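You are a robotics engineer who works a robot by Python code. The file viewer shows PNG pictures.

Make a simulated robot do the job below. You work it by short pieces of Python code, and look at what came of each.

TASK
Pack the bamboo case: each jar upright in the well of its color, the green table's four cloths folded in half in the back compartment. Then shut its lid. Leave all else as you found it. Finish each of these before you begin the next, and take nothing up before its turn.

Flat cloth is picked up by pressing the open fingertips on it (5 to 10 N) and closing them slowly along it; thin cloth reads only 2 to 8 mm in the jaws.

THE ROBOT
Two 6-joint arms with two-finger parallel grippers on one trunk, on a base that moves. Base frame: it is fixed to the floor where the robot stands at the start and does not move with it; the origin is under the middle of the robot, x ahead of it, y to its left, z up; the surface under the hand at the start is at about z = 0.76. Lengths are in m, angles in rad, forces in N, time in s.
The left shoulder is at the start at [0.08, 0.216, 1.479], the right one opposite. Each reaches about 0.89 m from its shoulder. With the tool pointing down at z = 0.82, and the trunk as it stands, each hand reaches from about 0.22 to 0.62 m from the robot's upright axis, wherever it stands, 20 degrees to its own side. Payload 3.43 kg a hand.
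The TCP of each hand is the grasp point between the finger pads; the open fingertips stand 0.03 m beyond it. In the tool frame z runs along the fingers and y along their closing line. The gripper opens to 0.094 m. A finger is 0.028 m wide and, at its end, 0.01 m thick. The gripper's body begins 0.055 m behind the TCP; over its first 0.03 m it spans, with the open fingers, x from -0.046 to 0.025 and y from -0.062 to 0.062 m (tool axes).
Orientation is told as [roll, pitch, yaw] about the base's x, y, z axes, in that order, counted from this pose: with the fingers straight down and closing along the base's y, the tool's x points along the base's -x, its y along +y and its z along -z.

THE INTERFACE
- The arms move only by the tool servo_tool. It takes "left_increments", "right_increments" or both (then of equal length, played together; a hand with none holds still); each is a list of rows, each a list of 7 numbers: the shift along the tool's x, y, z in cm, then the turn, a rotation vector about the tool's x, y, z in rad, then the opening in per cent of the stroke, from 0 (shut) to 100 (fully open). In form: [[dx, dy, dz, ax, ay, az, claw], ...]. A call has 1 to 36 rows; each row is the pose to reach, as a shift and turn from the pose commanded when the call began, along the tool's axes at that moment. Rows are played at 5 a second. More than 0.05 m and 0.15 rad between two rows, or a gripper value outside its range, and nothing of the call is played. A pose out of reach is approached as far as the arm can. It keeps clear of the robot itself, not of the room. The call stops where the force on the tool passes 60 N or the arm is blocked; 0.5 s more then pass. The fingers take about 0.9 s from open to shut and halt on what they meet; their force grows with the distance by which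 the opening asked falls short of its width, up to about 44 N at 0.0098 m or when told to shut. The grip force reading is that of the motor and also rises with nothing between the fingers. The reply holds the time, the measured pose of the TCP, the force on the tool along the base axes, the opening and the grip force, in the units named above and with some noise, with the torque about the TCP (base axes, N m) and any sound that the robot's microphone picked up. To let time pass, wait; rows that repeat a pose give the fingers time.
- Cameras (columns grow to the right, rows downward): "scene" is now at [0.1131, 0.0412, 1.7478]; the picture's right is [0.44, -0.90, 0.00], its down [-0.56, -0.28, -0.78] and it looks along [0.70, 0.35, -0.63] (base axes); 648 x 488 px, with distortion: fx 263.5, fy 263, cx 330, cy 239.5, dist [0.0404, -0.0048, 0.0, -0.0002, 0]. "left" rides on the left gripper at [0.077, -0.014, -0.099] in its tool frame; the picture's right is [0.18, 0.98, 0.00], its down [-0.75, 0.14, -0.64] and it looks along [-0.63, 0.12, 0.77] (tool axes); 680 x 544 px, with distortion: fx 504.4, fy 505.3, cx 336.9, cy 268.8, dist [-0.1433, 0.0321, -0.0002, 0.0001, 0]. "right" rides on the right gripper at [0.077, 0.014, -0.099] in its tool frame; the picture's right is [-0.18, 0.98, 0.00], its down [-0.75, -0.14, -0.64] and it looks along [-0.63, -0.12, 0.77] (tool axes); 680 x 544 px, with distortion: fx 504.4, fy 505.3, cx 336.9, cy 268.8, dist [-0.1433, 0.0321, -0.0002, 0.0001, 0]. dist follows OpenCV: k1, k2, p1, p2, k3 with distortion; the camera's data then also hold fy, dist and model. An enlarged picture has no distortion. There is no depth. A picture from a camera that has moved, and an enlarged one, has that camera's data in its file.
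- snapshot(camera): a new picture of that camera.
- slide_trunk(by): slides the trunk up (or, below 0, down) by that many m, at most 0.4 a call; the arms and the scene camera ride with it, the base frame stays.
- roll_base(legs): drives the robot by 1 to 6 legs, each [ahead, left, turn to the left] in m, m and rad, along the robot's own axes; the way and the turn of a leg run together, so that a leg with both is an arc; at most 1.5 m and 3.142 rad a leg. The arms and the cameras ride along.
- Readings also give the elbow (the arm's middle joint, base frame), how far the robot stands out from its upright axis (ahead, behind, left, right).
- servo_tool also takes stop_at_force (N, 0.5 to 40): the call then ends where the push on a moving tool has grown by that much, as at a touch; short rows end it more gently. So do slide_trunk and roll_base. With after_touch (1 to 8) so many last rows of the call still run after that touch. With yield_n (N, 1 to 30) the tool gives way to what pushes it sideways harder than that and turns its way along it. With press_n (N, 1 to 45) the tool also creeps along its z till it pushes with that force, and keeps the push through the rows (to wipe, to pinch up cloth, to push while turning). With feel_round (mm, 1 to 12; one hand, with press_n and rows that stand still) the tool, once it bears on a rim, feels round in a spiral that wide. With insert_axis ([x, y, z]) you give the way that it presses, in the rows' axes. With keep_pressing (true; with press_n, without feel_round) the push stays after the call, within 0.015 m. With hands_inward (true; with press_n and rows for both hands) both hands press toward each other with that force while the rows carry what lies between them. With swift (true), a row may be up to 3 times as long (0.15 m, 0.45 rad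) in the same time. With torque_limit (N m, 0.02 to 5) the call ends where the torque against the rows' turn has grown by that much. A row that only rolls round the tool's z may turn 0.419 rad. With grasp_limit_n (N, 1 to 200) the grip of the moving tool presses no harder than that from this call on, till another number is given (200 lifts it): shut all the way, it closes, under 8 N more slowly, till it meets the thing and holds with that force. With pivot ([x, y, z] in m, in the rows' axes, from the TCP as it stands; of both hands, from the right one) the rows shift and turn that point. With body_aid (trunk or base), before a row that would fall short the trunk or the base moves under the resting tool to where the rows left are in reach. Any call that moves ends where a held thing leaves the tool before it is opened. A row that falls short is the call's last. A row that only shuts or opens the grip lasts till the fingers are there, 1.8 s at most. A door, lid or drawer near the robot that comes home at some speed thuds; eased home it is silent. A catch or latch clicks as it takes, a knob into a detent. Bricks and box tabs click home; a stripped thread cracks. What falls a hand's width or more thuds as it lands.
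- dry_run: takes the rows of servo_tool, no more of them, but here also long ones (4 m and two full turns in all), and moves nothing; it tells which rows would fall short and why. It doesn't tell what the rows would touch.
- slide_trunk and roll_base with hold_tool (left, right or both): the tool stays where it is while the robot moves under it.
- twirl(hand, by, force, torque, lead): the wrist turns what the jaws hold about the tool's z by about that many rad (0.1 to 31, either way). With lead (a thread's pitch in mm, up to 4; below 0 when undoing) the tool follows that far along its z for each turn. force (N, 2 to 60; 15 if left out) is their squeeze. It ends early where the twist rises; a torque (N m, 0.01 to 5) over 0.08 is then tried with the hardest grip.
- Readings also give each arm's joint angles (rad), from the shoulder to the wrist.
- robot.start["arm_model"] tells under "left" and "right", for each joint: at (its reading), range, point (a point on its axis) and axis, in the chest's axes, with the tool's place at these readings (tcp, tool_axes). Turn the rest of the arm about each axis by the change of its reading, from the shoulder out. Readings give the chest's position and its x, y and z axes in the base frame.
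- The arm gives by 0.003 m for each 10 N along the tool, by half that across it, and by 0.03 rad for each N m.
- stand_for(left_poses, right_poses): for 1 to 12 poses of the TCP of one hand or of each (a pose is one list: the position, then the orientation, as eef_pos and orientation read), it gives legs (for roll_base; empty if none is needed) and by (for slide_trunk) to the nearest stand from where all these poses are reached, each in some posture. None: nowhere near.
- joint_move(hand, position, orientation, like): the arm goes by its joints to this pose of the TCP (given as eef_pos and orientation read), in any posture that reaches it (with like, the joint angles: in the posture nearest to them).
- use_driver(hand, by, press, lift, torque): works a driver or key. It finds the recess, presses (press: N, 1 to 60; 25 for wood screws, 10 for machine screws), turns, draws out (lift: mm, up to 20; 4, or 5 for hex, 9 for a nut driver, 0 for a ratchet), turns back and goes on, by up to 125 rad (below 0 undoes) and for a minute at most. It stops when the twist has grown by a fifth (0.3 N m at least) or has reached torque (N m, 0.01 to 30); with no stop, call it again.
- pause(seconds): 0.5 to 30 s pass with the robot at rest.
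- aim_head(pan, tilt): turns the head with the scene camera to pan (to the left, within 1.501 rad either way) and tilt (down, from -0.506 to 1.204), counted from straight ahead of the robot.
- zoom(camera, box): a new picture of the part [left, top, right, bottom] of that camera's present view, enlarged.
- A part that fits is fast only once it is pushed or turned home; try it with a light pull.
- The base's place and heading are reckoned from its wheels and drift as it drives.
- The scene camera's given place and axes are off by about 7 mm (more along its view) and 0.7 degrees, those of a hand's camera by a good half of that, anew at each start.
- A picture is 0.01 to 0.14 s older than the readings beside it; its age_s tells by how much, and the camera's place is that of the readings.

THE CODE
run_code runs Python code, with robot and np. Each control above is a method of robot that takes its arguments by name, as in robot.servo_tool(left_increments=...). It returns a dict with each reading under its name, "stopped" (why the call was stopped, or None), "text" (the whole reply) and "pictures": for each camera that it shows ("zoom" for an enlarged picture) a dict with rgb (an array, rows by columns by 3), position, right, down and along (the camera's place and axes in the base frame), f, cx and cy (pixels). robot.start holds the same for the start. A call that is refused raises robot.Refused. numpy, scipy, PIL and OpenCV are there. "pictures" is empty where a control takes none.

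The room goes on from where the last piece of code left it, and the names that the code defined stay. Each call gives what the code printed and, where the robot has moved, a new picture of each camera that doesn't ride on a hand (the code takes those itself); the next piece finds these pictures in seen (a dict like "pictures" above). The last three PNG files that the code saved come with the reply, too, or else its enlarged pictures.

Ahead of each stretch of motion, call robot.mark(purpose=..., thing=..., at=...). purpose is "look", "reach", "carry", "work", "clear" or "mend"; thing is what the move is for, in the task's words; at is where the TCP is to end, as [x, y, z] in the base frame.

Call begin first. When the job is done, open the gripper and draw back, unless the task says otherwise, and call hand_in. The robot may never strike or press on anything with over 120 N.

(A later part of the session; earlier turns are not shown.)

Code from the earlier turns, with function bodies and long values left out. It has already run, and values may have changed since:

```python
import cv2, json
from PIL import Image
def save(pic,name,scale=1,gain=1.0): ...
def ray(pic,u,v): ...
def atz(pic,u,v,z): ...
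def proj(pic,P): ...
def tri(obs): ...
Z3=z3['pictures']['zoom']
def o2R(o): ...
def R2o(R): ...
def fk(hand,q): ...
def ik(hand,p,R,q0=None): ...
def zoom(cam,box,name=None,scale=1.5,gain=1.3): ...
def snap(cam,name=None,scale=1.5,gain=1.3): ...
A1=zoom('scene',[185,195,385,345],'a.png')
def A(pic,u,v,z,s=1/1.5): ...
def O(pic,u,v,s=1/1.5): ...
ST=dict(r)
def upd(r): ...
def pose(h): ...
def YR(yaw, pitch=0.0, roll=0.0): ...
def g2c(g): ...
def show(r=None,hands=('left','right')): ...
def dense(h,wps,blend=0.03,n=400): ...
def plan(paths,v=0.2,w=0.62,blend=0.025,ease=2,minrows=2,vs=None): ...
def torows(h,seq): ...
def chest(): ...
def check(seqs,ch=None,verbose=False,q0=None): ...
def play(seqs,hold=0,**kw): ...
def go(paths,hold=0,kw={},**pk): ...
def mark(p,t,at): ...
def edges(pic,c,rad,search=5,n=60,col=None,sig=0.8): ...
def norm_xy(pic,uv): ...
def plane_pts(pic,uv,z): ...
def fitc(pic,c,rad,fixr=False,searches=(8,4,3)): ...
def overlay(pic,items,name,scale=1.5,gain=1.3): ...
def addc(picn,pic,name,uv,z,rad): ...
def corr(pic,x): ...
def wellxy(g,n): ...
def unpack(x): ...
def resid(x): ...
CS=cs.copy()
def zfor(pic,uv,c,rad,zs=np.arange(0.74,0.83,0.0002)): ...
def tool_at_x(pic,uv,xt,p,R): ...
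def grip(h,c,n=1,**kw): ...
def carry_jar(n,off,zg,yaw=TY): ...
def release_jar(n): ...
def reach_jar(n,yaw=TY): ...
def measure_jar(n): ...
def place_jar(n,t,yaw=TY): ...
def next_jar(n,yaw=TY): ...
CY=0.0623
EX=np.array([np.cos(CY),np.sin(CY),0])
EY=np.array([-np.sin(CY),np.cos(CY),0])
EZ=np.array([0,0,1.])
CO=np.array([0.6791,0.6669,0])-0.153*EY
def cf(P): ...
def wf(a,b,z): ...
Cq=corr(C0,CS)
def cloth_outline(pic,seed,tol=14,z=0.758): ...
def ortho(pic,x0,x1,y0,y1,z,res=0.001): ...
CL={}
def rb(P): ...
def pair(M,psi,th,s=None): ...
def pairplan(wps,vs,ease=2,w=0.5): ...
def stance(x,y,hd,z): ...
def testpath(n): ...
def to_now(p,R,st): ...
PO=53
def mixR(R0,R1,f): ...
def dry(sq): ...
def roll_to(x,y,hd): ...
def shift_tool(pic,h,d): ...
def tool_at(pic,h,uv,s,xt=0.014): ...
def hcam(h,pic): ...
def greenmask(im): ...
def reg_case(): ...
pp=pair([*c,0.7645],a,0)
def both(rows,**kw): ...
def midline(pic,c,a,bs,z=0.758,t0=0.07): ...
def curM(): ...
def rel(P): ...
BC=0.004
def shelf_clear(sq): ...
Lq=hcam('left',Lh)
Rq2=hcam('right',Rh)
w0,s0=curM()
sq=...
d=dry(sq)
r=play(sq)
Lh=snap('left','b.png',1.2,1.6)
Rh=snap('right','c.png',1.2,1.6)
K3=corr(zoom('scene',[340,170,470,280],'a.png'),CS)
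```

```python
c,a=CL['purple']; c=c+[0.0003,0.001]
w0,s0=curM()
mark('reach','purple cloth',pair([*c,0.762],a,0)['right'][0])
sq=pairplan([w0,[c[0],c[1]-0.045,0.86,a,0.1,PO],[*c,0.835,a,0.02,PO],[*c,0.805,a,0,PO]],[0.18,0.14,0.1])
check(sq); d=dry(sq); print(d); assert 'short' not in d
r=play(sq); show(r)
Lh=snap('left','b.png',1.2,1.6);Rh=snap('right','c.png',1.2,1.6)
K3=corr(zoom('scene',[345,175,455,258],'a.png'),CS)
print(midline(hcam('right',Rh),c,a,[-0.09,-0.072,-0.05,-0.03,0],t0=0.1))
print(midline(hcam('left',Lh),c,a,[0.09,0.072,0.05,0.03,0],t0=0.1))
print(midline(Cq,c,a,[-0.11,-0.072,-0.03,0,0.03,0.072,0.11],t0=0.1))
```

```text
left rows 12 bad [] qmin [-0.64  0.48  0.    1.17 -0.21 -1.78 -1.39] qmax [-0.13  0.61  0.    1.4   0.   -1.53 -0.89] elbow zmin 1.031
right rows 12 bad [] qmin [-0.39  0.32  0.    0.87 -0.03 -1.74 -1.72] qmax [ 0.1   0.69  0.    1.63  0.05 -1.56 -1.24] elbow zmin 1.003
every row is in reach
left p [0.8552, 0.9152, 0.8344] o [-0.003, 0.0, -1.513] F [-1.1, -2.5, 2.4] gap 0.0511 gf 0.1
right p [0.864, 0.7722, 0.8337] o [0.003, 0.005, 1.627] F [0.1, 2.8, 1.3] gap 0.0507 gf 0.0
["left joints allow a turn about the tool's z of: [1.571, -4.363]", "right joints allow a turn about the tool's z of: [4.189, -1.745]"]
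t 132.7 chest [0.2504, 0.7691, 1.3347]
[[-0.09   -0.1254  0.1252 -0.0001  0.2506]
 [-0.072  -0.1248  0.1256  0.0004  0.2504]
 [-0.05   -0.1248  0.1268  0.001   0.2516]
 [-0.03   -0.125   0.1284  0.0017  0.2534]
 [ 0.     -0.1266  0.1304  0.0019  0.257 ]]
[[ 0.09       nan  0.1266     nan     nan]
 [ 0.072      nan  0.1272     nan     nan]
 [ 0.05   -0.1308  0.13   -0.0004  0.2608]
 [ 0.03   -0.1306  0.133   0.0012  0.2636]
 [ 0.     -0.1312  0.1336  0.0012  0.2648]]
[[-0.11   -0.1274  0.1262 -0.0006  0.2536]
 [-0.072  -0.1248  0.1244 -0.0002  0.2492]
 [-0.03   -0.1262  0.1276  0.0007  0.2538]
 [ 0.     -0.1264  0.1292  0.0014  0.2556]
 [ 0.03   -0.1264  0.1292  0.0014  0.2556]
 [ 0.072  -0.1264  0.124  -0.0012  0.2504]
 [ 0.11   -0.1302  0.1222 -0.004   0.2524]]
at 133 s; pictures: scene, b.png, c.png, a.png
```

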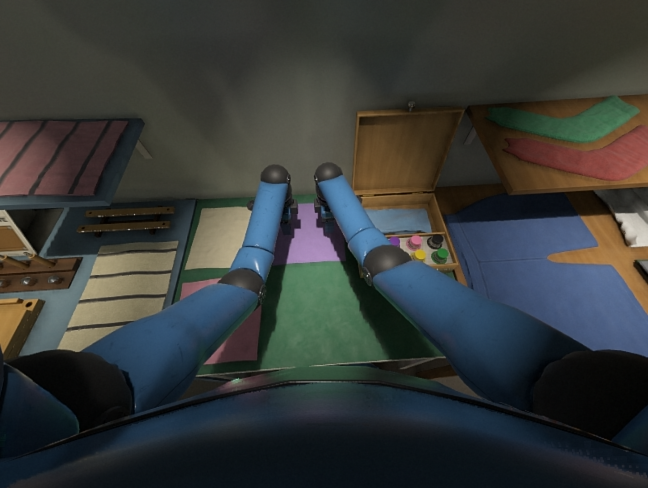

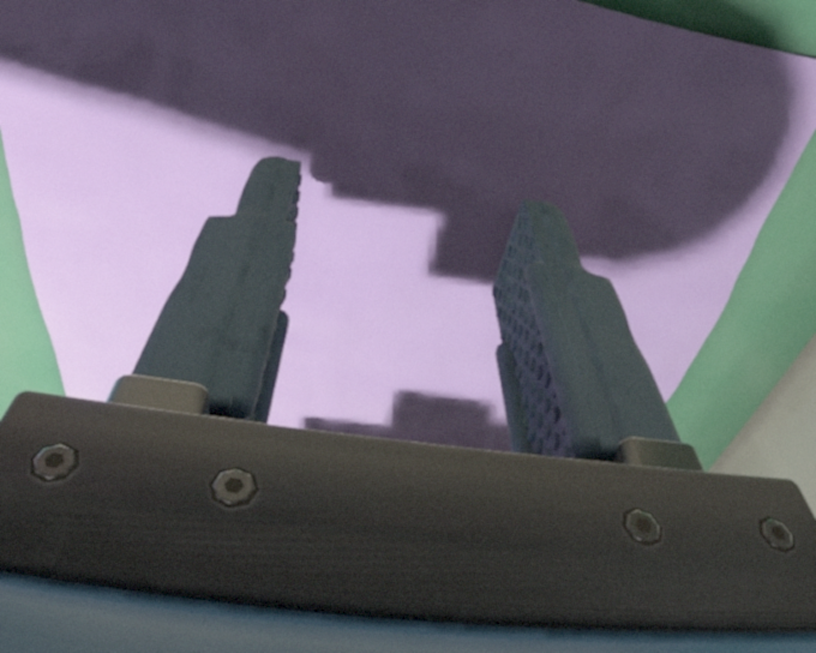

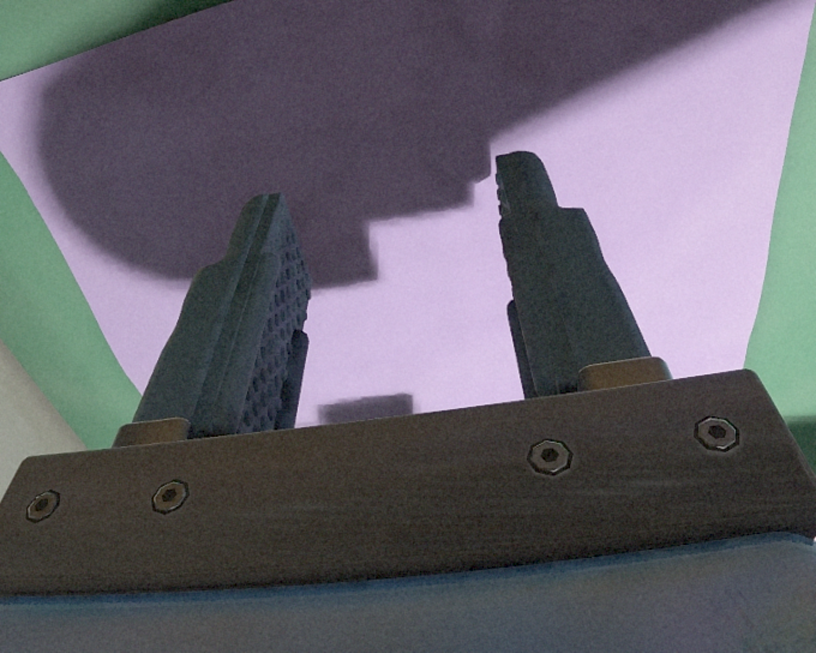

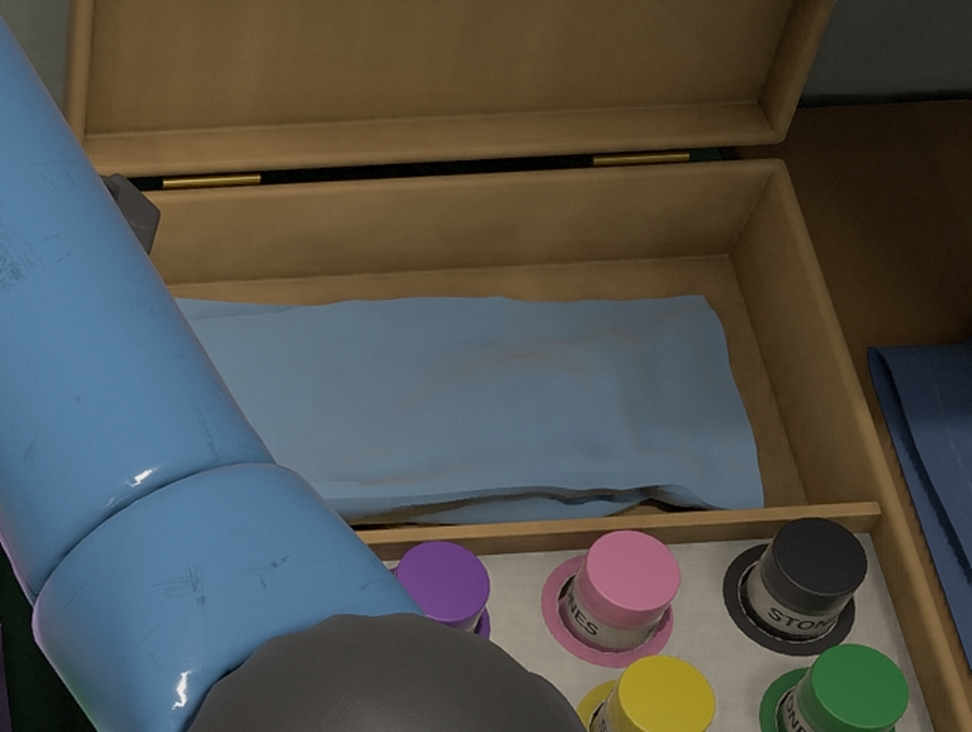

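```python
K4=zoom('scene',[395,200,440,240]); 
im=K4['rgb'].astype(float); lo,hi=np.percentile(im,1),np.percentile(im,99.5)
Image.fromarray(cv2.resize((np.clip((im-lo)/(hi-lo),0,1)*255).astype(np.uint8),None,fx=1.5,fy=1.5,interpolation=cv2.INTER_CUBIC)).save('a.png')
def ortho_case(pic,z=0.768,res=0.0005):
    aa=np.arange(0.31,0.09,-res); bb=np.arange(0.17,-0.165,-res)
    Aa,Bb=np.meshgrid(aa,bb,indexing='ij'); P=CO+Aa.reshape(-1,1)*EX+Bb.reshape(-1,1)*EY+z*EZ
    uv=proj(pic,P).reshape(*Aa.shape,2).astype(np.float32)
    im=cv2.remap(pic['rgb'],uv[...,0],uv[...,1],cv2.INTER_CUBIC); return (255*(im/255.)**(1/1.6)).astype(np.uint8)
Image.fromarray(ortho_case(K3)).save('b.png')
for uv in [(703,295),(763,508),(650,487),(500,296),(180,298),(450,503),(450,523)]: print(uv,cf(A(K3,*uv,0.768)))
import os; print(sorted(os.listdir('.'))[-30:])
```

```text
(703, 295) [ 0.2565 -0.1202  0.768 ]
(763, 508) [ 0.1494 -0.1184  0.768 ]
(650, 487) [ 0.1623 -0.0749  0.768 ]
(500, 296) [ 0.2617 -0.0331  0.768 ]
(180, 298) [0.2696 0.104  0.768 ]
(450, 503) [0.1601 0.0081 0.768 ]
(450, 523) [0.1507 0.0099 0.768 ]
['.link', '.mark', '.new', '.shown', 'L0.png', 'R0.png', 'a.png', 'b.png', 'c.png', 'now.json', 'pics', 'printed.txt']
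at 133 s; pictures: a.png, b.png
```

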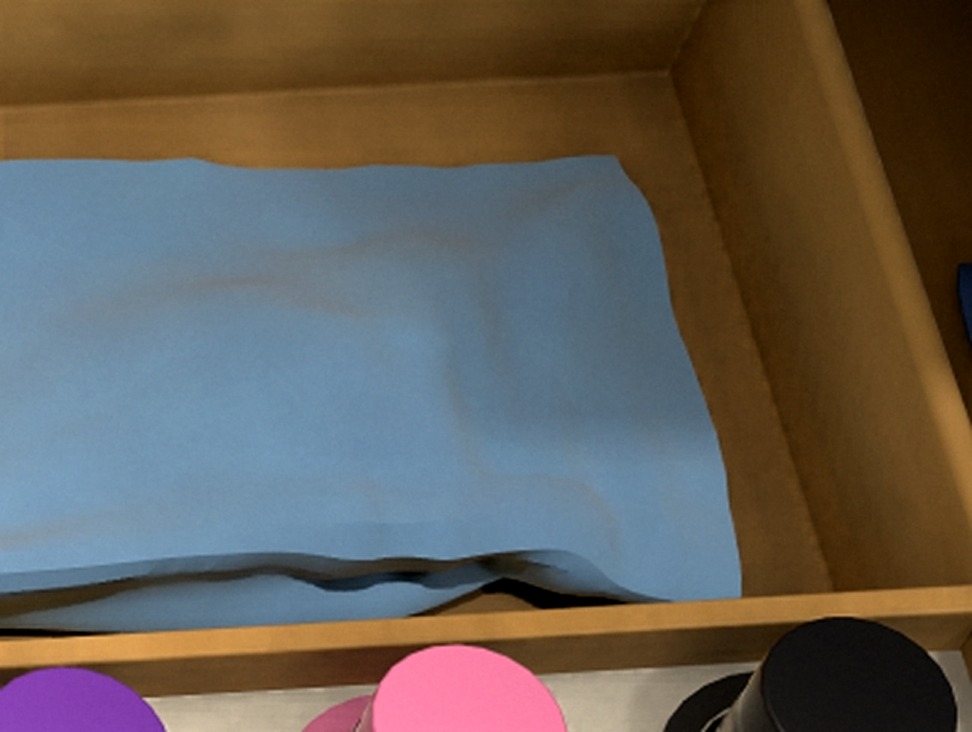

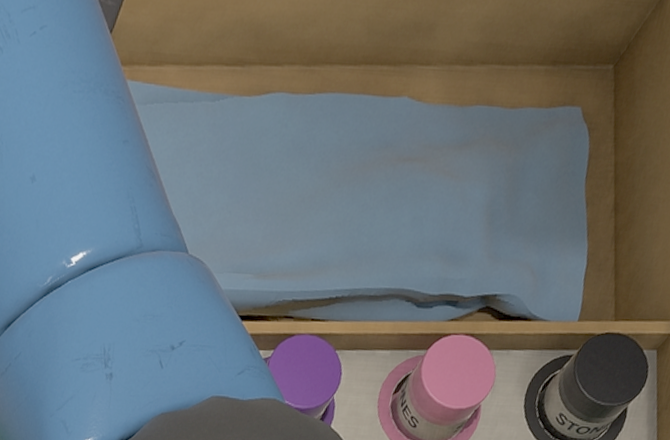

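```python
SP=0.082; PO=49
def pinch(n,c,a,F=8):
    pp=pair([*c,0.7635],a,0)
    mark('reach',n+' cloth',pp['right'][0])
    r=go({h:[(pp[h][0]+[0,0,0.015],pp[h][1],PO),(*pp[h],PO)] for h in pp},vs=[0.08,0.05],ease=1,kw=dict(grasp_limit_n=200)); assert not r['stopped']
    mark('work',n+' cloth',pp['right'][0]-[0,0,0.002])
    r=both([[0,0,0,0,0,0,PO]]*4,press_n=F); show(r)
    assert min(ST['left_contact_force'][2],ST['right_contact_force'][2])>4.5
    rows=[[0,0,0,0,0,0,float(x)] for x in np.linspace(PO,0,9)[1:]]
    r=both(rows,press_n=F); show(r)
    global Lh,Rh
    Lh=snap('left','b.png',1.2,1.6);Rh=snap('right','c.png',1.2,1.6)
    print(midline(hcam('right',Rh),c,a,[-0.1,-0.082,-0.06,-0.04]))
    print(midline(hcam('left',Lh),c,a,[0.1,0.082,0.06,0.04]))
c=c+[-0.0002,0]
pinch('purple',c,a)
K5=corr(zoom('scene',[250,185,370,275],'a.png'),CS)
print(midline(K5,c,a,[-0.11,-0.082,-0.03,0,0.03,0.082,0.11]))
```

```text
left p [0.8539, 0.926, 0.7914] o [0.002, 0.0, -1.513] F [-1.2, 2.1, 7.4] gap 0.0448 gf 0.0
right p [0.8638, 0.7614, 0.7919] o [-0.003, -0.002, 1.627] F [-0.9, 0.4, 7.4] gap 0.0455 gf 0.1
["left joints allow a turn about the tool's z of: [1.571, -4.363]", "right joints allow a turn about the tool's z of: [4.189, -1.745]"]
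t 135.6 chest [0.2484, 0.7686, 1.3348]
left p [0.854, 0.9255, 0.7913] o [0.002, 0.0, -1.513] F [-3.2, -0.9, 7.8] gap 0.0022 gf 20.1
right p [0.8639, 0.762, 0.7919] o [-0.011, -0.003, 1.627] F [-0.6, 1.9, 8.0] gap 0.0019 gf 43.9
["left joints allow a turn about the tool's z of: [1.571, -4.363]", "right joints allow a turn about the tool's z of: [4.189, -1.745]"]
t 143.8 chest [0.2481, 0.7686, 1.3347]
[[-0.1        nan     nan     nan     nan]
 [-0.082      nan  0.1122     nan     nan]
 [-0.06   -0.1088  0.1126  0.0019  0.2214]
 [-0.04   -0.1088  0.114   0.0026  0.2228]]
[[0.1       nan    nan    nan    nan]
 [0.082     nan 0.1146    nan    nan]
 [0.06      nan 0.117     nan    nan]
 [0.04      nan 0.1192    nan    nan]]
[[-0.11   -0.112      nan     nan     nan]
 [-0.082  -0.1104  0.0726 -0.0189  0.183 ]
 [-0.03   -0.11    0.1142  0.0021  0.2242]
 [ 0.     -0.1104  0.1152  0.0024  0.2256]
 [ 0.03   -0.11    0.1142  0.0021  0.2242]
 [ 0.082  -0.1096  0.122   0.0062  0.2316]
 [ 0.11   -0.1128     nan     nan     nan]]
at 144 s; pictures: scene, b.png, c.png, a.png
```

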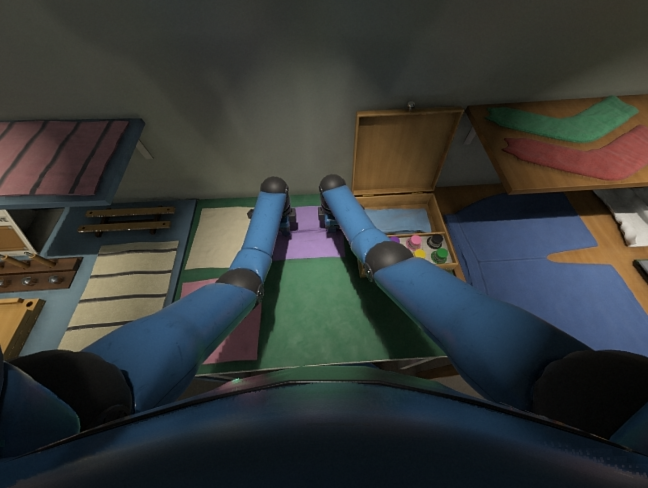

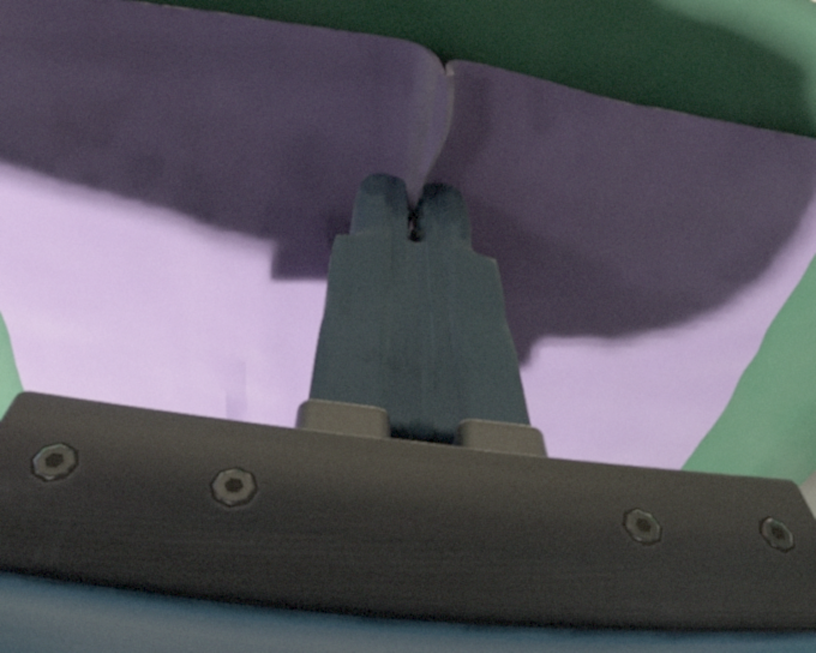

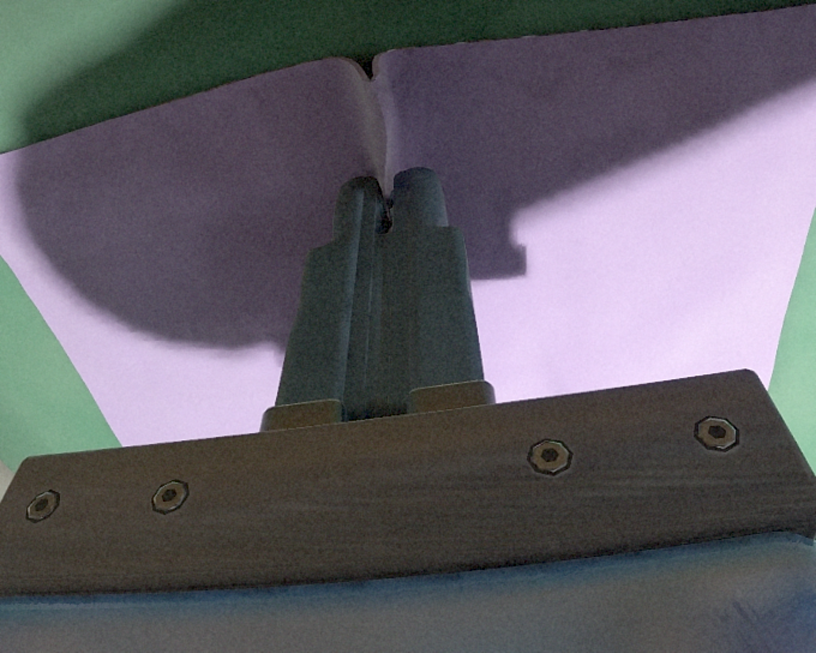

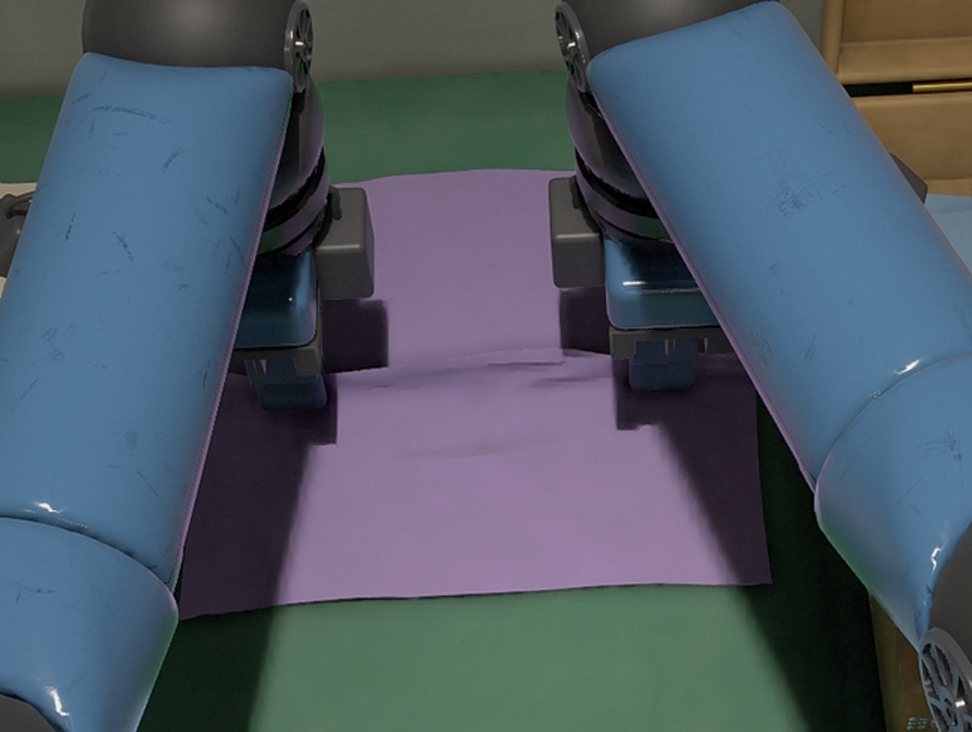

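```python
w0,s0=curM(); print(w0,s0)
lift=[[*c,0.85,a,0.1,0],[c[0],c[1]-0.003,0.90,a,0.35,0]]
def into(zf=0.0):
    return [[*wf(0.205,0.285,0.955),CY,0.72,0],[*wf(0.232,0.03,0.951),CY,0.92,0],[*wf(0.24,0.024,0.925),CY,0.9,0],[*wf(0.258,BC,0.908+zf),CY,0.8,0]]
sq=pairplan([w0]+lift+into(),[0.08,0.1,0.12,0.13,0.06,0.05])
check(sq); d=dry(sq); print(d,shelf_clear(sq))
assert 'short' not in d and shelf_clear(sq)>0.011
mark('carry','purple cloth',sq['right'][-1][0])
r=play(sq); show(r)
Lh=snap('left','b.png',1.2,1.6);Rh=snap('right','c.png',1.2,1.6)
K3=corr(zoom('scene',[340,150,470,260],'a.png'),CS)
```

```text
[np.float64(0.8591421583515173), np.float64(0.8438059276200511), np.float64(0.761601004986705), np.float64(0.062128161817529386), np.float64(0.006508794772862853), 0.0] 0.081856017936737
left rows 30 bad [] qmin [-0.72  0.23  0.    0.94 -0.66 -1.76 -1.4 ] qmax [-0.11  0.71  0.    1.91 -0.   -1.09 -0.68] elbow zmin 0.99
right rows 30 bad [] qmin [-0.42  0.2   0.    0.7  -0.21 -1.68 -1.89] qmax [ 0.24  0.72  0.    1.88  0.25 -1.08 -1.24] elbow zmin 0.987
every row is in reach 0.021076397413277808
left p [0.9195, 0.6151, 0.9241] o [0.799, 0.0, -1.506] F [-1.2, -0.2, 0.7] gap 0.0022 gf 19.5
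right p [0.9292, 0.4507, 0.9234] o [-0.792, 0.0, 1.632] F [0.5, 2.7, -2.2] gap 0.0019 gf 44.0
["left joints allow a turn about the tool's z of: [2.269, -3.665]", "right joints allow a turn about the tool's z of: [4.887, -1.047]"]
t 150.2 chest [0.2504, 0.7686, 1.3347]
at 151 s; pictures: scene, b.png, c.png, a.png
```

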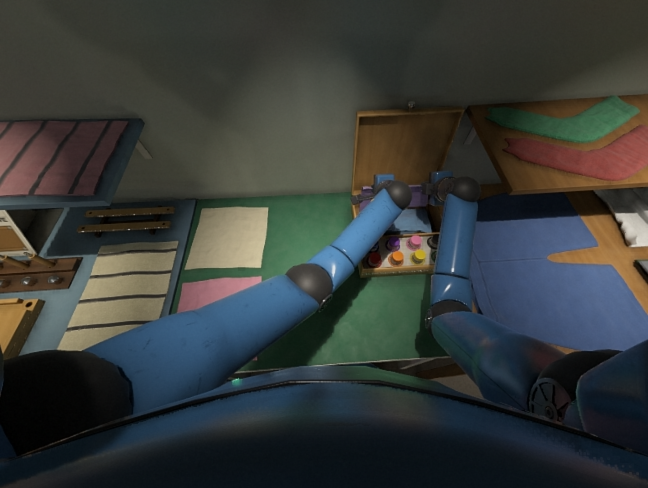

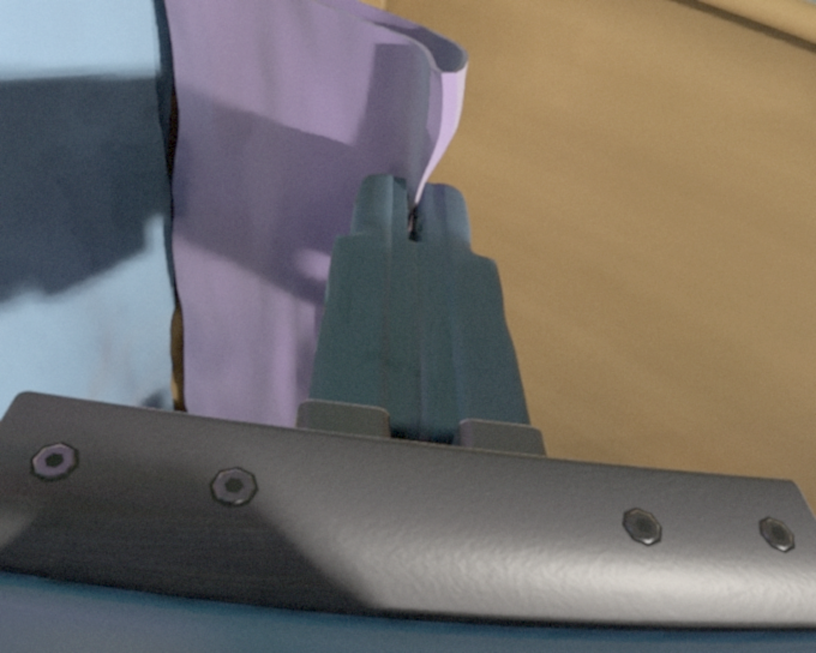

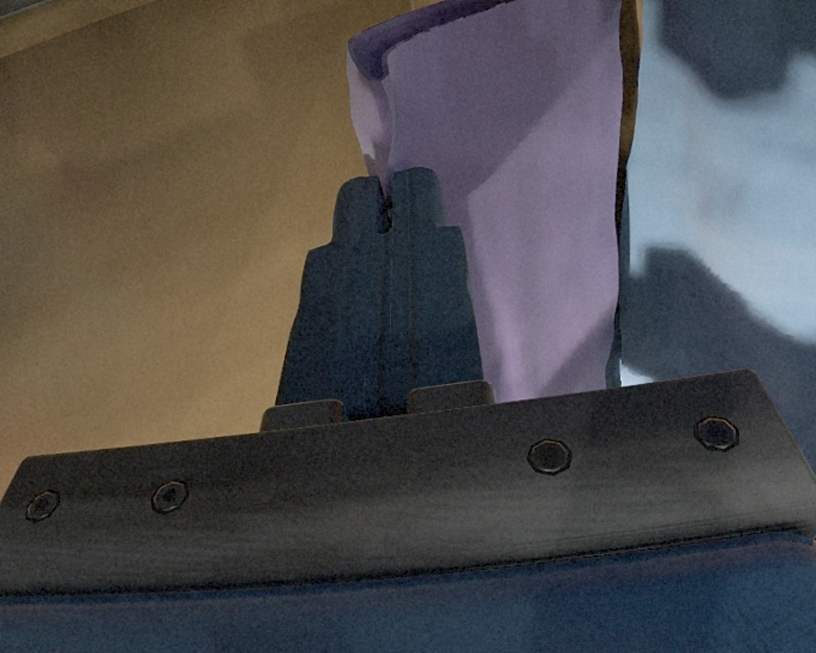

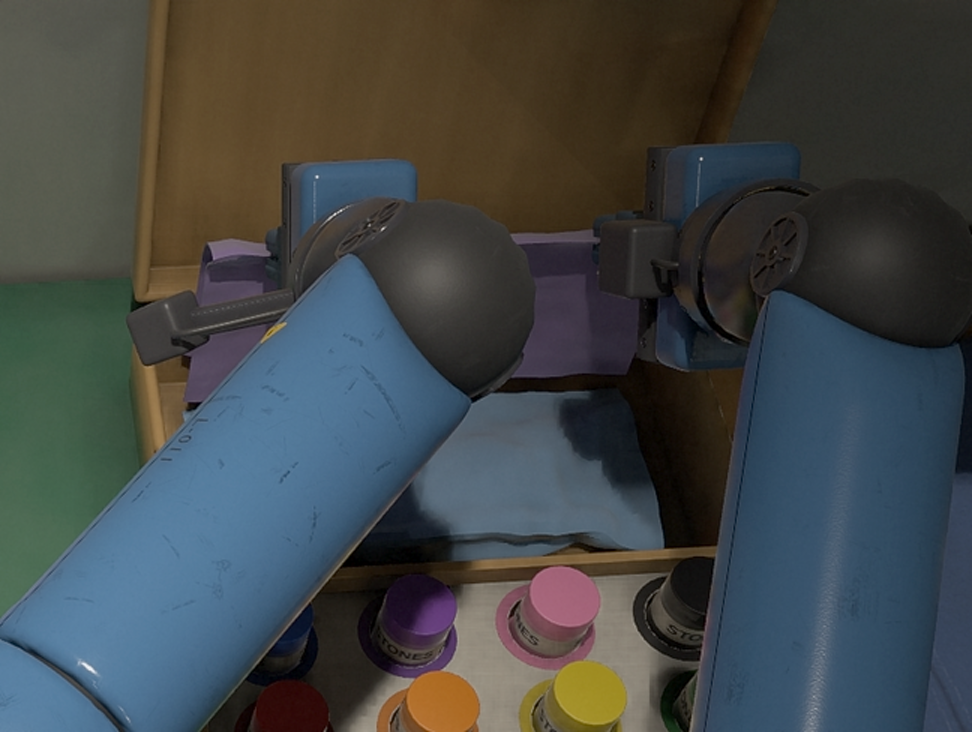

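```python
Rq2=hcam('right',Rh);Lq=hcam('left',Lh)
print([cf(A(K3,627,374,z)) for z in (0.785,0.795)],[cf(A(K3,187,403,z)) for z in (0.785,0.795)])
print([cf(A(Rq2,615,150,z,1/1.2)) for z in (0.785,0.795)],[cf(A(Lq,173,200,z,1/1.2)) for z in (0.785,0.795)])
w0,s0=curM(); print(cf(w0[:3]))
def laydown(zf,a0=0.279):
    return [[*wf(a0,BC,0.897+zf*0.5),CY,0.74,0],[*wf(a0-0.002,BC,0.88+zf*0.5),CY,0.68,0],[*wf(0.235,BC,0.84+zf),CY,0.54,0],[*wf(0.19,BC,0.808+zf),CY,0.39,0],[*wf(0.164,BC,0.798+zf),CY,0.32,0],[*wf(0.161,BC,0.786+zf),CY,0.30,0]]
sq=pairplan([w0]+laydown(0.006),[0.05,0.05,0.06,0.06,0.05,0.04])
check(sq); d=dry(sq); print(d,shelf_clear(sq))
assert 'short' not in d and shelf_clear(sq)>0.011
mark('carry','purple cloth',sq['right'][-1][0])
r=play(sq); show(r)
Lh=snap('left','b.png',1.2,1.6);Rh=snap('right','c.png',1.2,1.6)
K3=corr(zoom('scene',[340,170,470,280],'a.png'),CS)
```

```text
[array([ 0.2537, -0.1195,  0.785 ]), array([ 0.2465, -0.1145,  0.795 ])] [array([0.2501, 0.1284, 0.785 ]), array([0.2429, 0.1302, 0.795 ])]
[array([ 0.2636, -0.0495,  0.785 ]), array([ 0.2581, -0.055 ,  0.795 ])] [array([0.2581, 0.0347, 0.785 ]), array([0.2529, 0.0412, 0.795 ])]
[0.2579 0.004  0.9028]
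left rows 20 bad [] qmin [-0.7   0.71  0.    0.67 -0.59 -1.25 -0.76] qmax [-0.66  0.84  0.    0.92 -0.22 -1.04 -0.68] elbow zmin 1.085
right rows 20 bad [] qmin [ 0.21  0.32  0.    1.39  0.09 -1.45 -1.88] qmax [ 0.24  0.43  0.    1.54  0.23 -1.13 -1.86] elbow zmin 1.002
every row is in reach 0.042467474568101064
left p [0.8351, 0.6097, 0.8206] o [0.295, 0.004, -1.513] F [-1.0, 1.3, 1.2] gap 0.0022 gf 19.7
right p [0.8457, 0.4461, 0.8205] o [-0.297, 0.0, 1.634] F [1.8, 2.2, 0.2] gap 0.0019 gf 44.1
["left joints allow a turn about the tool's z of: [2.094, -3.665]", "right joints allow a turn about the tool's z of: [4.887, -1.047]"]
t 155.7 chest [0.2505, 0.7687, 1.3347]
at 156 s; pictures: scene, b.png, c.png, a.png
```

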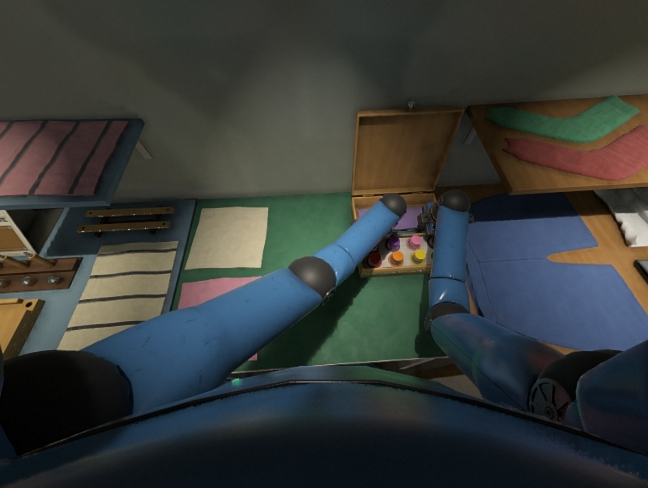

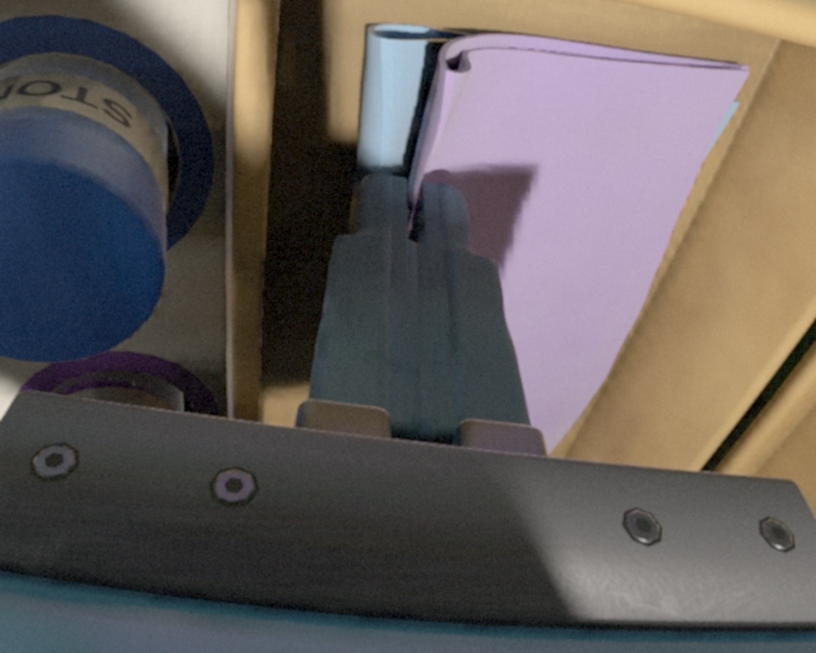

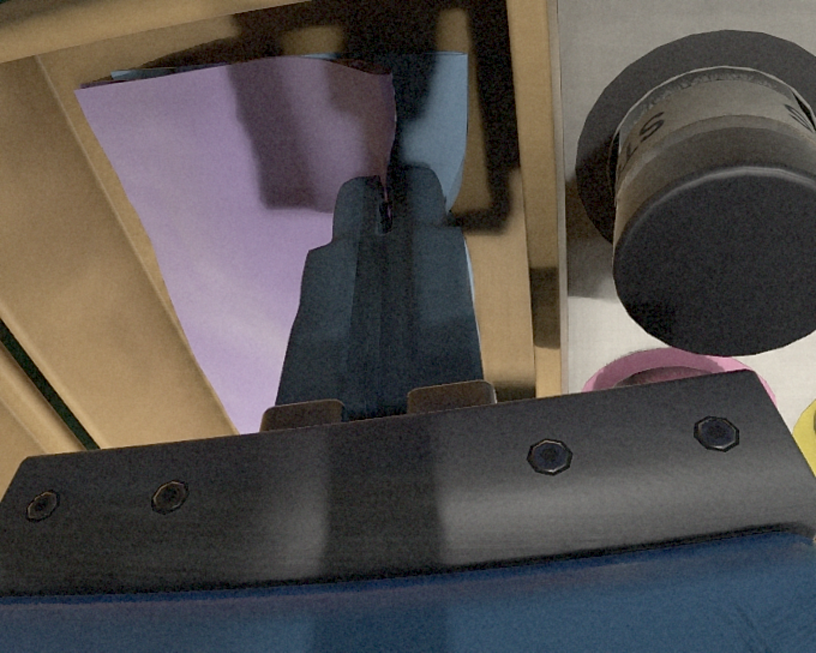

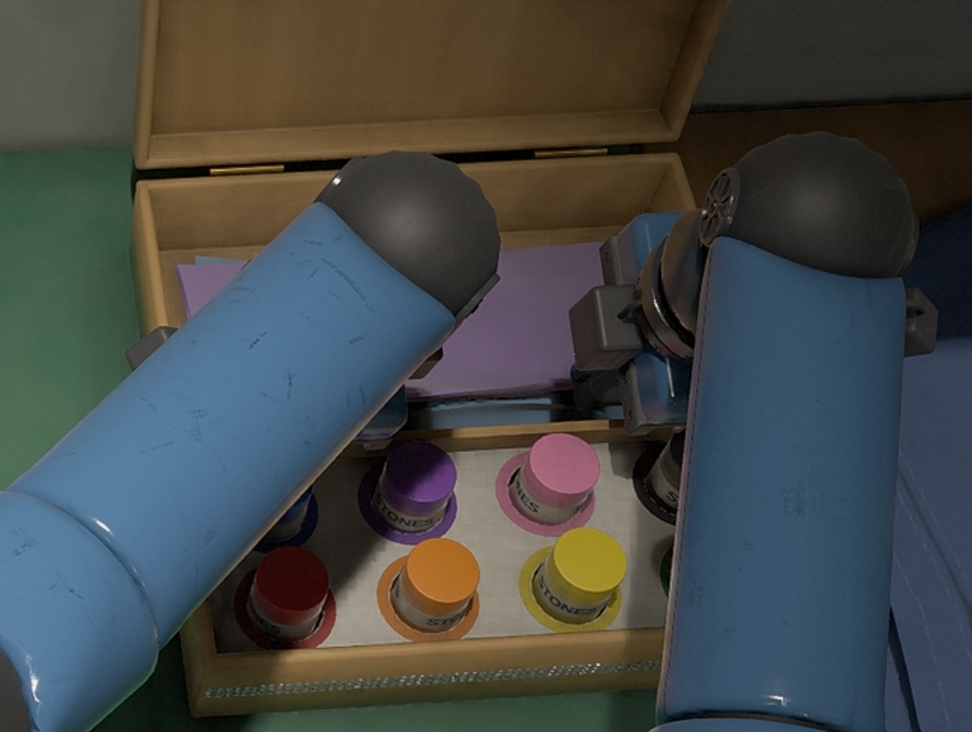

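```python
w0,s0=curM()
sq=pairplan([w0,[*wf(0.155,BC,0.792),CY,0.3,0]],[0.03],ease=1)
r=play(sq); 
mark('clear','purple cloth',pose('right')[0]+[0,0,0.08])
r=both([[0,0,0,0,0,0,18]]); show(r)
w0,s0=curM()
sq=pairplan([w0,[*wf(0.153,BC,0.815),CY,0.3,20],[*wf(0.155,BC+0.005,0.855),CY,0.32,34],[*wf(0.15,0.04,0.868),CY,0.32,PO]],[0.05,0.08,0.12])
d=dry(sq); assert 'short' not in d
r=play(sq); show(r)
Lh=snap('left','b.png',1.2,1.6);Rh=snap('right','c.png',1.2,1.6)
K3=corr(zoom('scene',[340,170,470,280],'a.png'),CS)
# pink cloth corners from the earlier head views
P=np.array([A(Cq,*uv,0.758)[:2] for uv in [(402,707),(433,370),(106,379)]]); print(P)
A1q=corr(A1,CS); print([A(A1q,*uv,0.758)[:2] for uv in [(415,674),(442,351),(133,359)]], A(corr(Z3,CS),79,273,0.758,1))
cp=(P[0]+P[2])/2; e=P[2]-P[1]; e2=P[1]-P[0]; print(cp,np.arctan2(-e[0],e[1]),np.arctan2(e2[1],e2[0]))
print(midline(Cq,cp,0.075,[-0.11,-0.082,-0.03,0,0.03,0.082,0.11],t0=0.1))
```

```text
left p [0.8301, 0.6099, 0.821] o [0.304, -0.004, -1.508] F [2.7, -0.4, 1.5] gap 0.017 gf 0.0
right p [0.8409, 0.4455, 0.8215] o [-0.307, 0.002, 1.634] F [3.6, 1.6, -0.3] gap 0.0166 gf 0.1
["left joints allow a turn about the tool's z of: [2.269, -3.665]", "right joints allow a turn about the tool's z of: [4.887, -1.047]"]
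t 157.4 chest [0.2509, 0.7689, 1.3348]
left p [0.8201, 0.644, 0.8962] o [0.318, -0.002, -1.51] F [-0.1, -3.2, 2.6] gap 0.0474 gf 0.1
right p [0.8307, 0.4811, 0.8959] o [-0.312, -0.005, 1.627] F [1.0, -1.9, -0.5] gap 0.047 gf 0.1
["left joints allow a turn about the tool's z of: [2.094, -3.84]", "right joints allow a turn about the tool's z of: [4.712, -1.222]"]
t 159.9 chest [0.2503, 0.7688, 1.3347]
[[0.436  0.9719]
 [0.6863 0.9914]
 [0.6641 1.2413]]
[array([0.4353, 0.9718]), array([0.6855, 0.9922]), array([0.6643, 1.2403])] [0.4161 1.2215 0.758 ]
[0.55   1.1066] 0.0887823215132803 0.07794357158468543
[[-0.11   -0.125   0.129   0.002   0.254 ]
 [-0.082  -0.1236  0.1282  0.0023  0.2518]
 [-0.03   -0.1226  0.1306  0.004   0.2532]
 [ 0.     -0.124   0.1334  0.0047  0.2574]
 [ 0.03   -0.1236  0.1312  0.0038  0.2548]
 [ 0.082  -0.1246  0.1282  0.0018  0.2528]
 [ 0.11       nan  0.1262     nan     nan]]
at 160 s; pictures: scene, b.png, c.png, a.png
```

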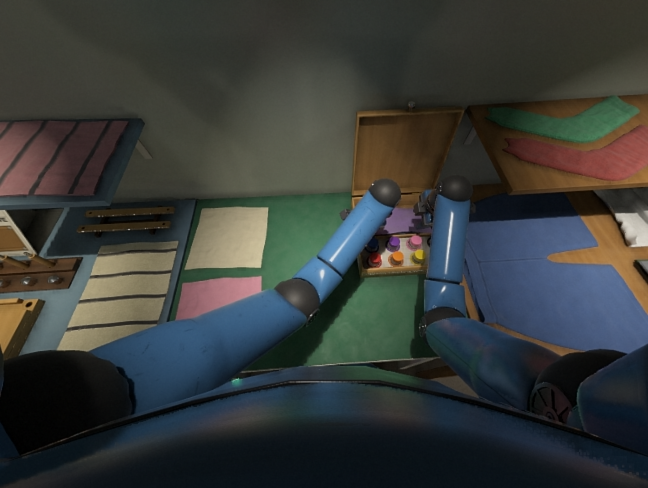

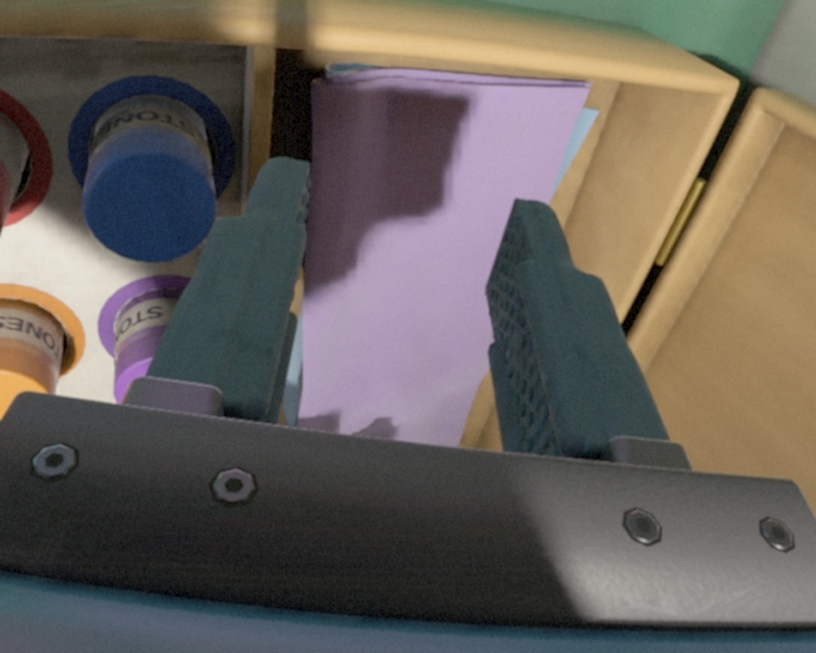

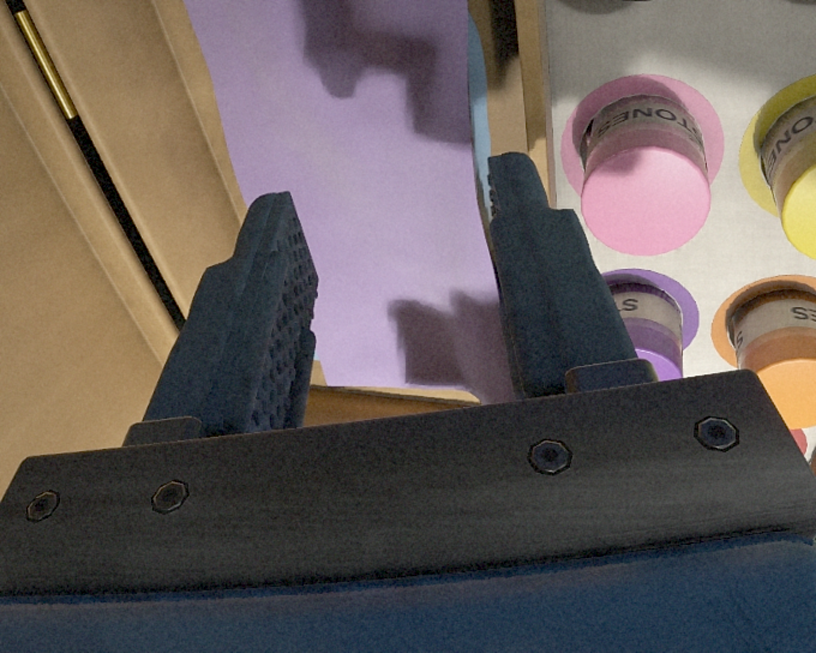

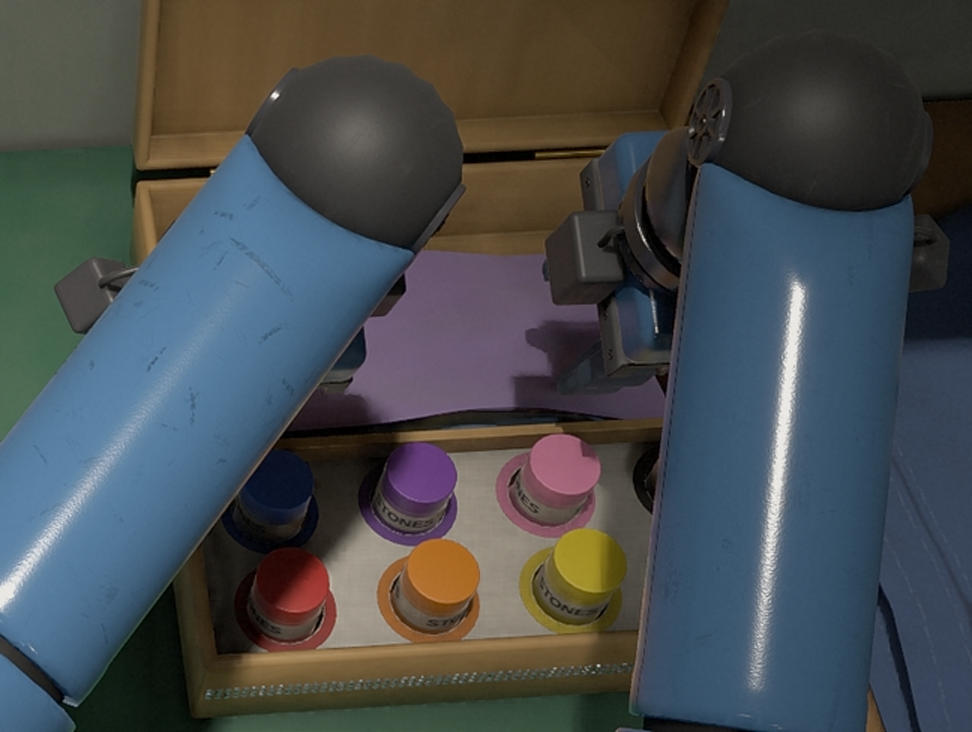

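```python
c=np.array([0.5523,1.1073]); a=0.074
w0,s0=curM()
mark('reach','pink cloth',pair([*c,0.762],a,0)['right'][0])
sq=pairplan([w0,[0.72,0.82,0.868,CY,0.2,PO],[c[0]+0.02,c[1]-0.035,0.835,a,0.02,PO],[*c,0.805,a,0,PO]],[0.2,0.2,0.12])
check(sq); d=dry(sq); print(d); assert 'short' not in d
pp=pair([*c,0.7615],a,0)
print(dry({h:sq[h]+[(*pp[h],PO)] for h in pp}))
r=play(sq); show(r)
Lh=snap('left','b.png',1.2,1.6);Rh=snap('right','c.png',1.2,1.6)
K3=corr(zoom('scene',[345,175,455,258],'a.png'),CS)
print(midline(hcam('right',Rh),c,a,[-0.1,-0.082,-0.05,-0.03,0],t0=0.1))
print(midline(hcam('left',Lh),c,a,[0.1,0.082,0.05,0.03,0],t0=0.1))
```

```text
left rows 19 bad [] qmin [-0.67 -0.17  0.    1.27 -0.21 -1.98 -2.26] qmax [ 0.76  0.56  0.    2.19  0.02 -1.59 -0.87] elbow zmin 0.971
right rows 19 bad [] qmin [-1.12  0.15  0.    1.21 -0.09 -1.9  -1.77] qmax [ 0.15  0.5   0.    1.9   0.07 -1.68 -0.53] elbow zmin 0.982
right hand would fall short: row 15, 16, 17, 18, 19 (row 15: the arm would meet the robot's body; short by 0.016 m and 0.017 rad; no clear posture reaches the last pose from here; it does with the base 0.0 m ahead and 0.2 to the left and the trunk moved by 0.15; with body_aid the robot looks for a place from which the rows are in reach)
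Traceback (most recent call last):
  File "code47", line 6, in <module>
    check(sq); d=dry(sq); print(d); assert 'short' not in d
                                           ^^^^^^^^^^^^^^^^
AssertionError
at 160 s; pictures: scene
```

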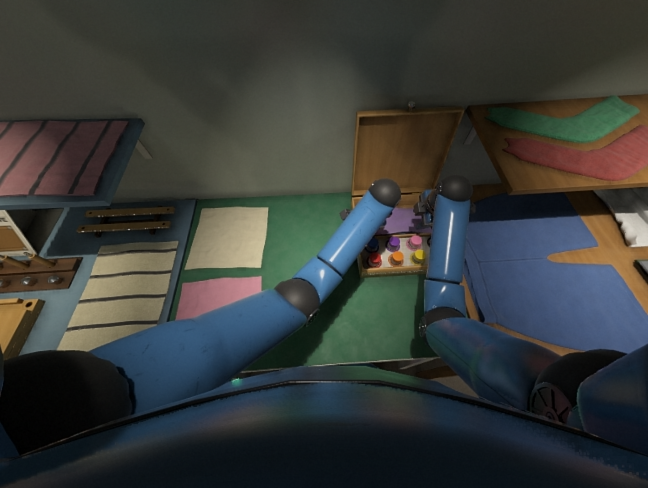

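```python
def mapped(sq,st): return {h:[(*to_now(p,R,st),cl) for p,R,cl in s] for h,s in sq.items()}
def test_stance(st,c,a,liftw):
    ws=[[*c,0.86,a,0.15,PO],[*c,0.805,a,0,PO],[*c,0.757,a,0,PO]]+liftw
    sq={h:[(*pair(w[:3],w[3],w[4])[h],0) for w in ws] for h in ('left','right')}
    sq=mapped(sq,st); check(sq); print(st,dry(sq))
lp=[[*c,0.85,a,0.14,0],[c[0]+0.015,c[1]-0.005,0.90,a,0.35,0],[c[0]+0.05,c[1]-0.02,0.925,a,0.5,0]]
for st in [(0.25,0.77,0.2,1.335),(0.23,0.80,0.22,1.335),(0.22,0.82,0.25,1.335)]:
    test_stance(st,c,a,lp)
cc,ac=CL['cream']; lc=[[*cc,0.85,ac,0.1,0],[cc[0],cc[1]-0.02,0.90,ac,0.35,0],[cc[0],cc[1]-0.05,0.925,ac,0.5,0]]
for st in [(0.30,0.82,0.35,1.335),(0.29,0.83,0.32,1.335)]:
    test_stance(st,cc,ac,lc)
```

```text
left rows 6 bad [] qmin [ 0.43 -0.16  0.    1.84  0.   -1.95 -2.15] qmax [ 0.55 -0.07  0.    2.37  0.29 -1.75 -2.06] elbow zmin 0.971
right rows 6 bad [] qmin [-1.1   0.32  0.    1.24 -0.49 -1.91 -0.56] qmax [-0.98  0.38  0.    1.78  0.   -1.62 -0.45] elbow zmin 1.002
(0.25, 0.77, 0.2, 1.335) right hand would fall short: row 1, 2, 4, 5, 6 (row 1: the arm would meet the robot's body; short by 0.03 m and 0.017 rad; no clear posture reaches the last pose from here; it does with the base 0.0 m ahead and 0.2 to the left and the trunk moved by 0.15; with body_aid the robot looks for a place from which the rows are in reach)
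left rows 6 bad [] qmin [ 0.29 -0.15  0.    1.83  0.   -1.94 -2.03] qmax [ 0.38 -0.06  0.    2.36  0.22 -1.75 -1.94] elbow zmin 0.971
right rows 6 bad [] qmin [-1.02  0.25  0.    1.35 -0.48 -1.92 -0.63] qmax [-0.9   0.32  0.    1.88  0.   -1.66 -0.51] elbow zmin 0.993
(0.23, 0.8, 0.22, 1.335) right hand would fall short: row 5, 6 (row 5: the arm would meet the robot's body; short by 0.026 m and 0.105 rad; no clear posture reaches the last pose from here; it does with the base 0.0 m ahead and 0.2 to the left and the trunk moved by 0.15; with body_aid the robot looks for a place from which the rows are in reach)
left rows 6 bad [] qmin [ 0.18 -0.14  0.    1.81  0.   -1.94 -1.95] qmax [ 0.25 -0.04  0.    2.35  0.17 -1.74 -1.86] elbow zmin 0.971
right rows 6 bad [] qmin [-0.97  0.2   0.    1.43 -0.47 -1.94 -0.66] qmax [-0.84  0.26  0.    1.95  0.   -1.68 -0.54] elbow zmin 0.987
(0.22, 0.82, 0.25, 1.335) every row is in reach
left rows 6 bad [] qmin [-0.11  0.32  0.    0.77  0.   -1.71 -1.85] qmax [-0.05  0.66  0.    1.79  0.11 -1.43 -1.77] elbow zmin 1.002
right rows 6 bad [] qmin [-0.54  0.33  0.    0.8  -0.38 -1.76 -0.83] qmax [-0.44  0.65  0.    1.77 -0.   -1.45 -0.77] elbow zmin 1.004
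(0.3, 0.82, 0.35, 1.335) every row is in reach
left rows 6 bad [] qmin [-0.11  0.32  0.    0.76  0.   -1.71 -1.83] qmax [-0.04  0.67  0.    1.78  0.1  -1.43 -1.75] elbow zmin 1.002
right rows 6 bad [] qmin [-0.53  0.34  0.    0.74 -0.37 -1.75 -0.85] qmax [-0.44  0.68  0.    1.75 -0.   -1.42 -0.79] elbow zmin 1.006
(0.29, 0.83, 0.32, 1.335) every row is in reach
at 160 s; pictures: scene
```

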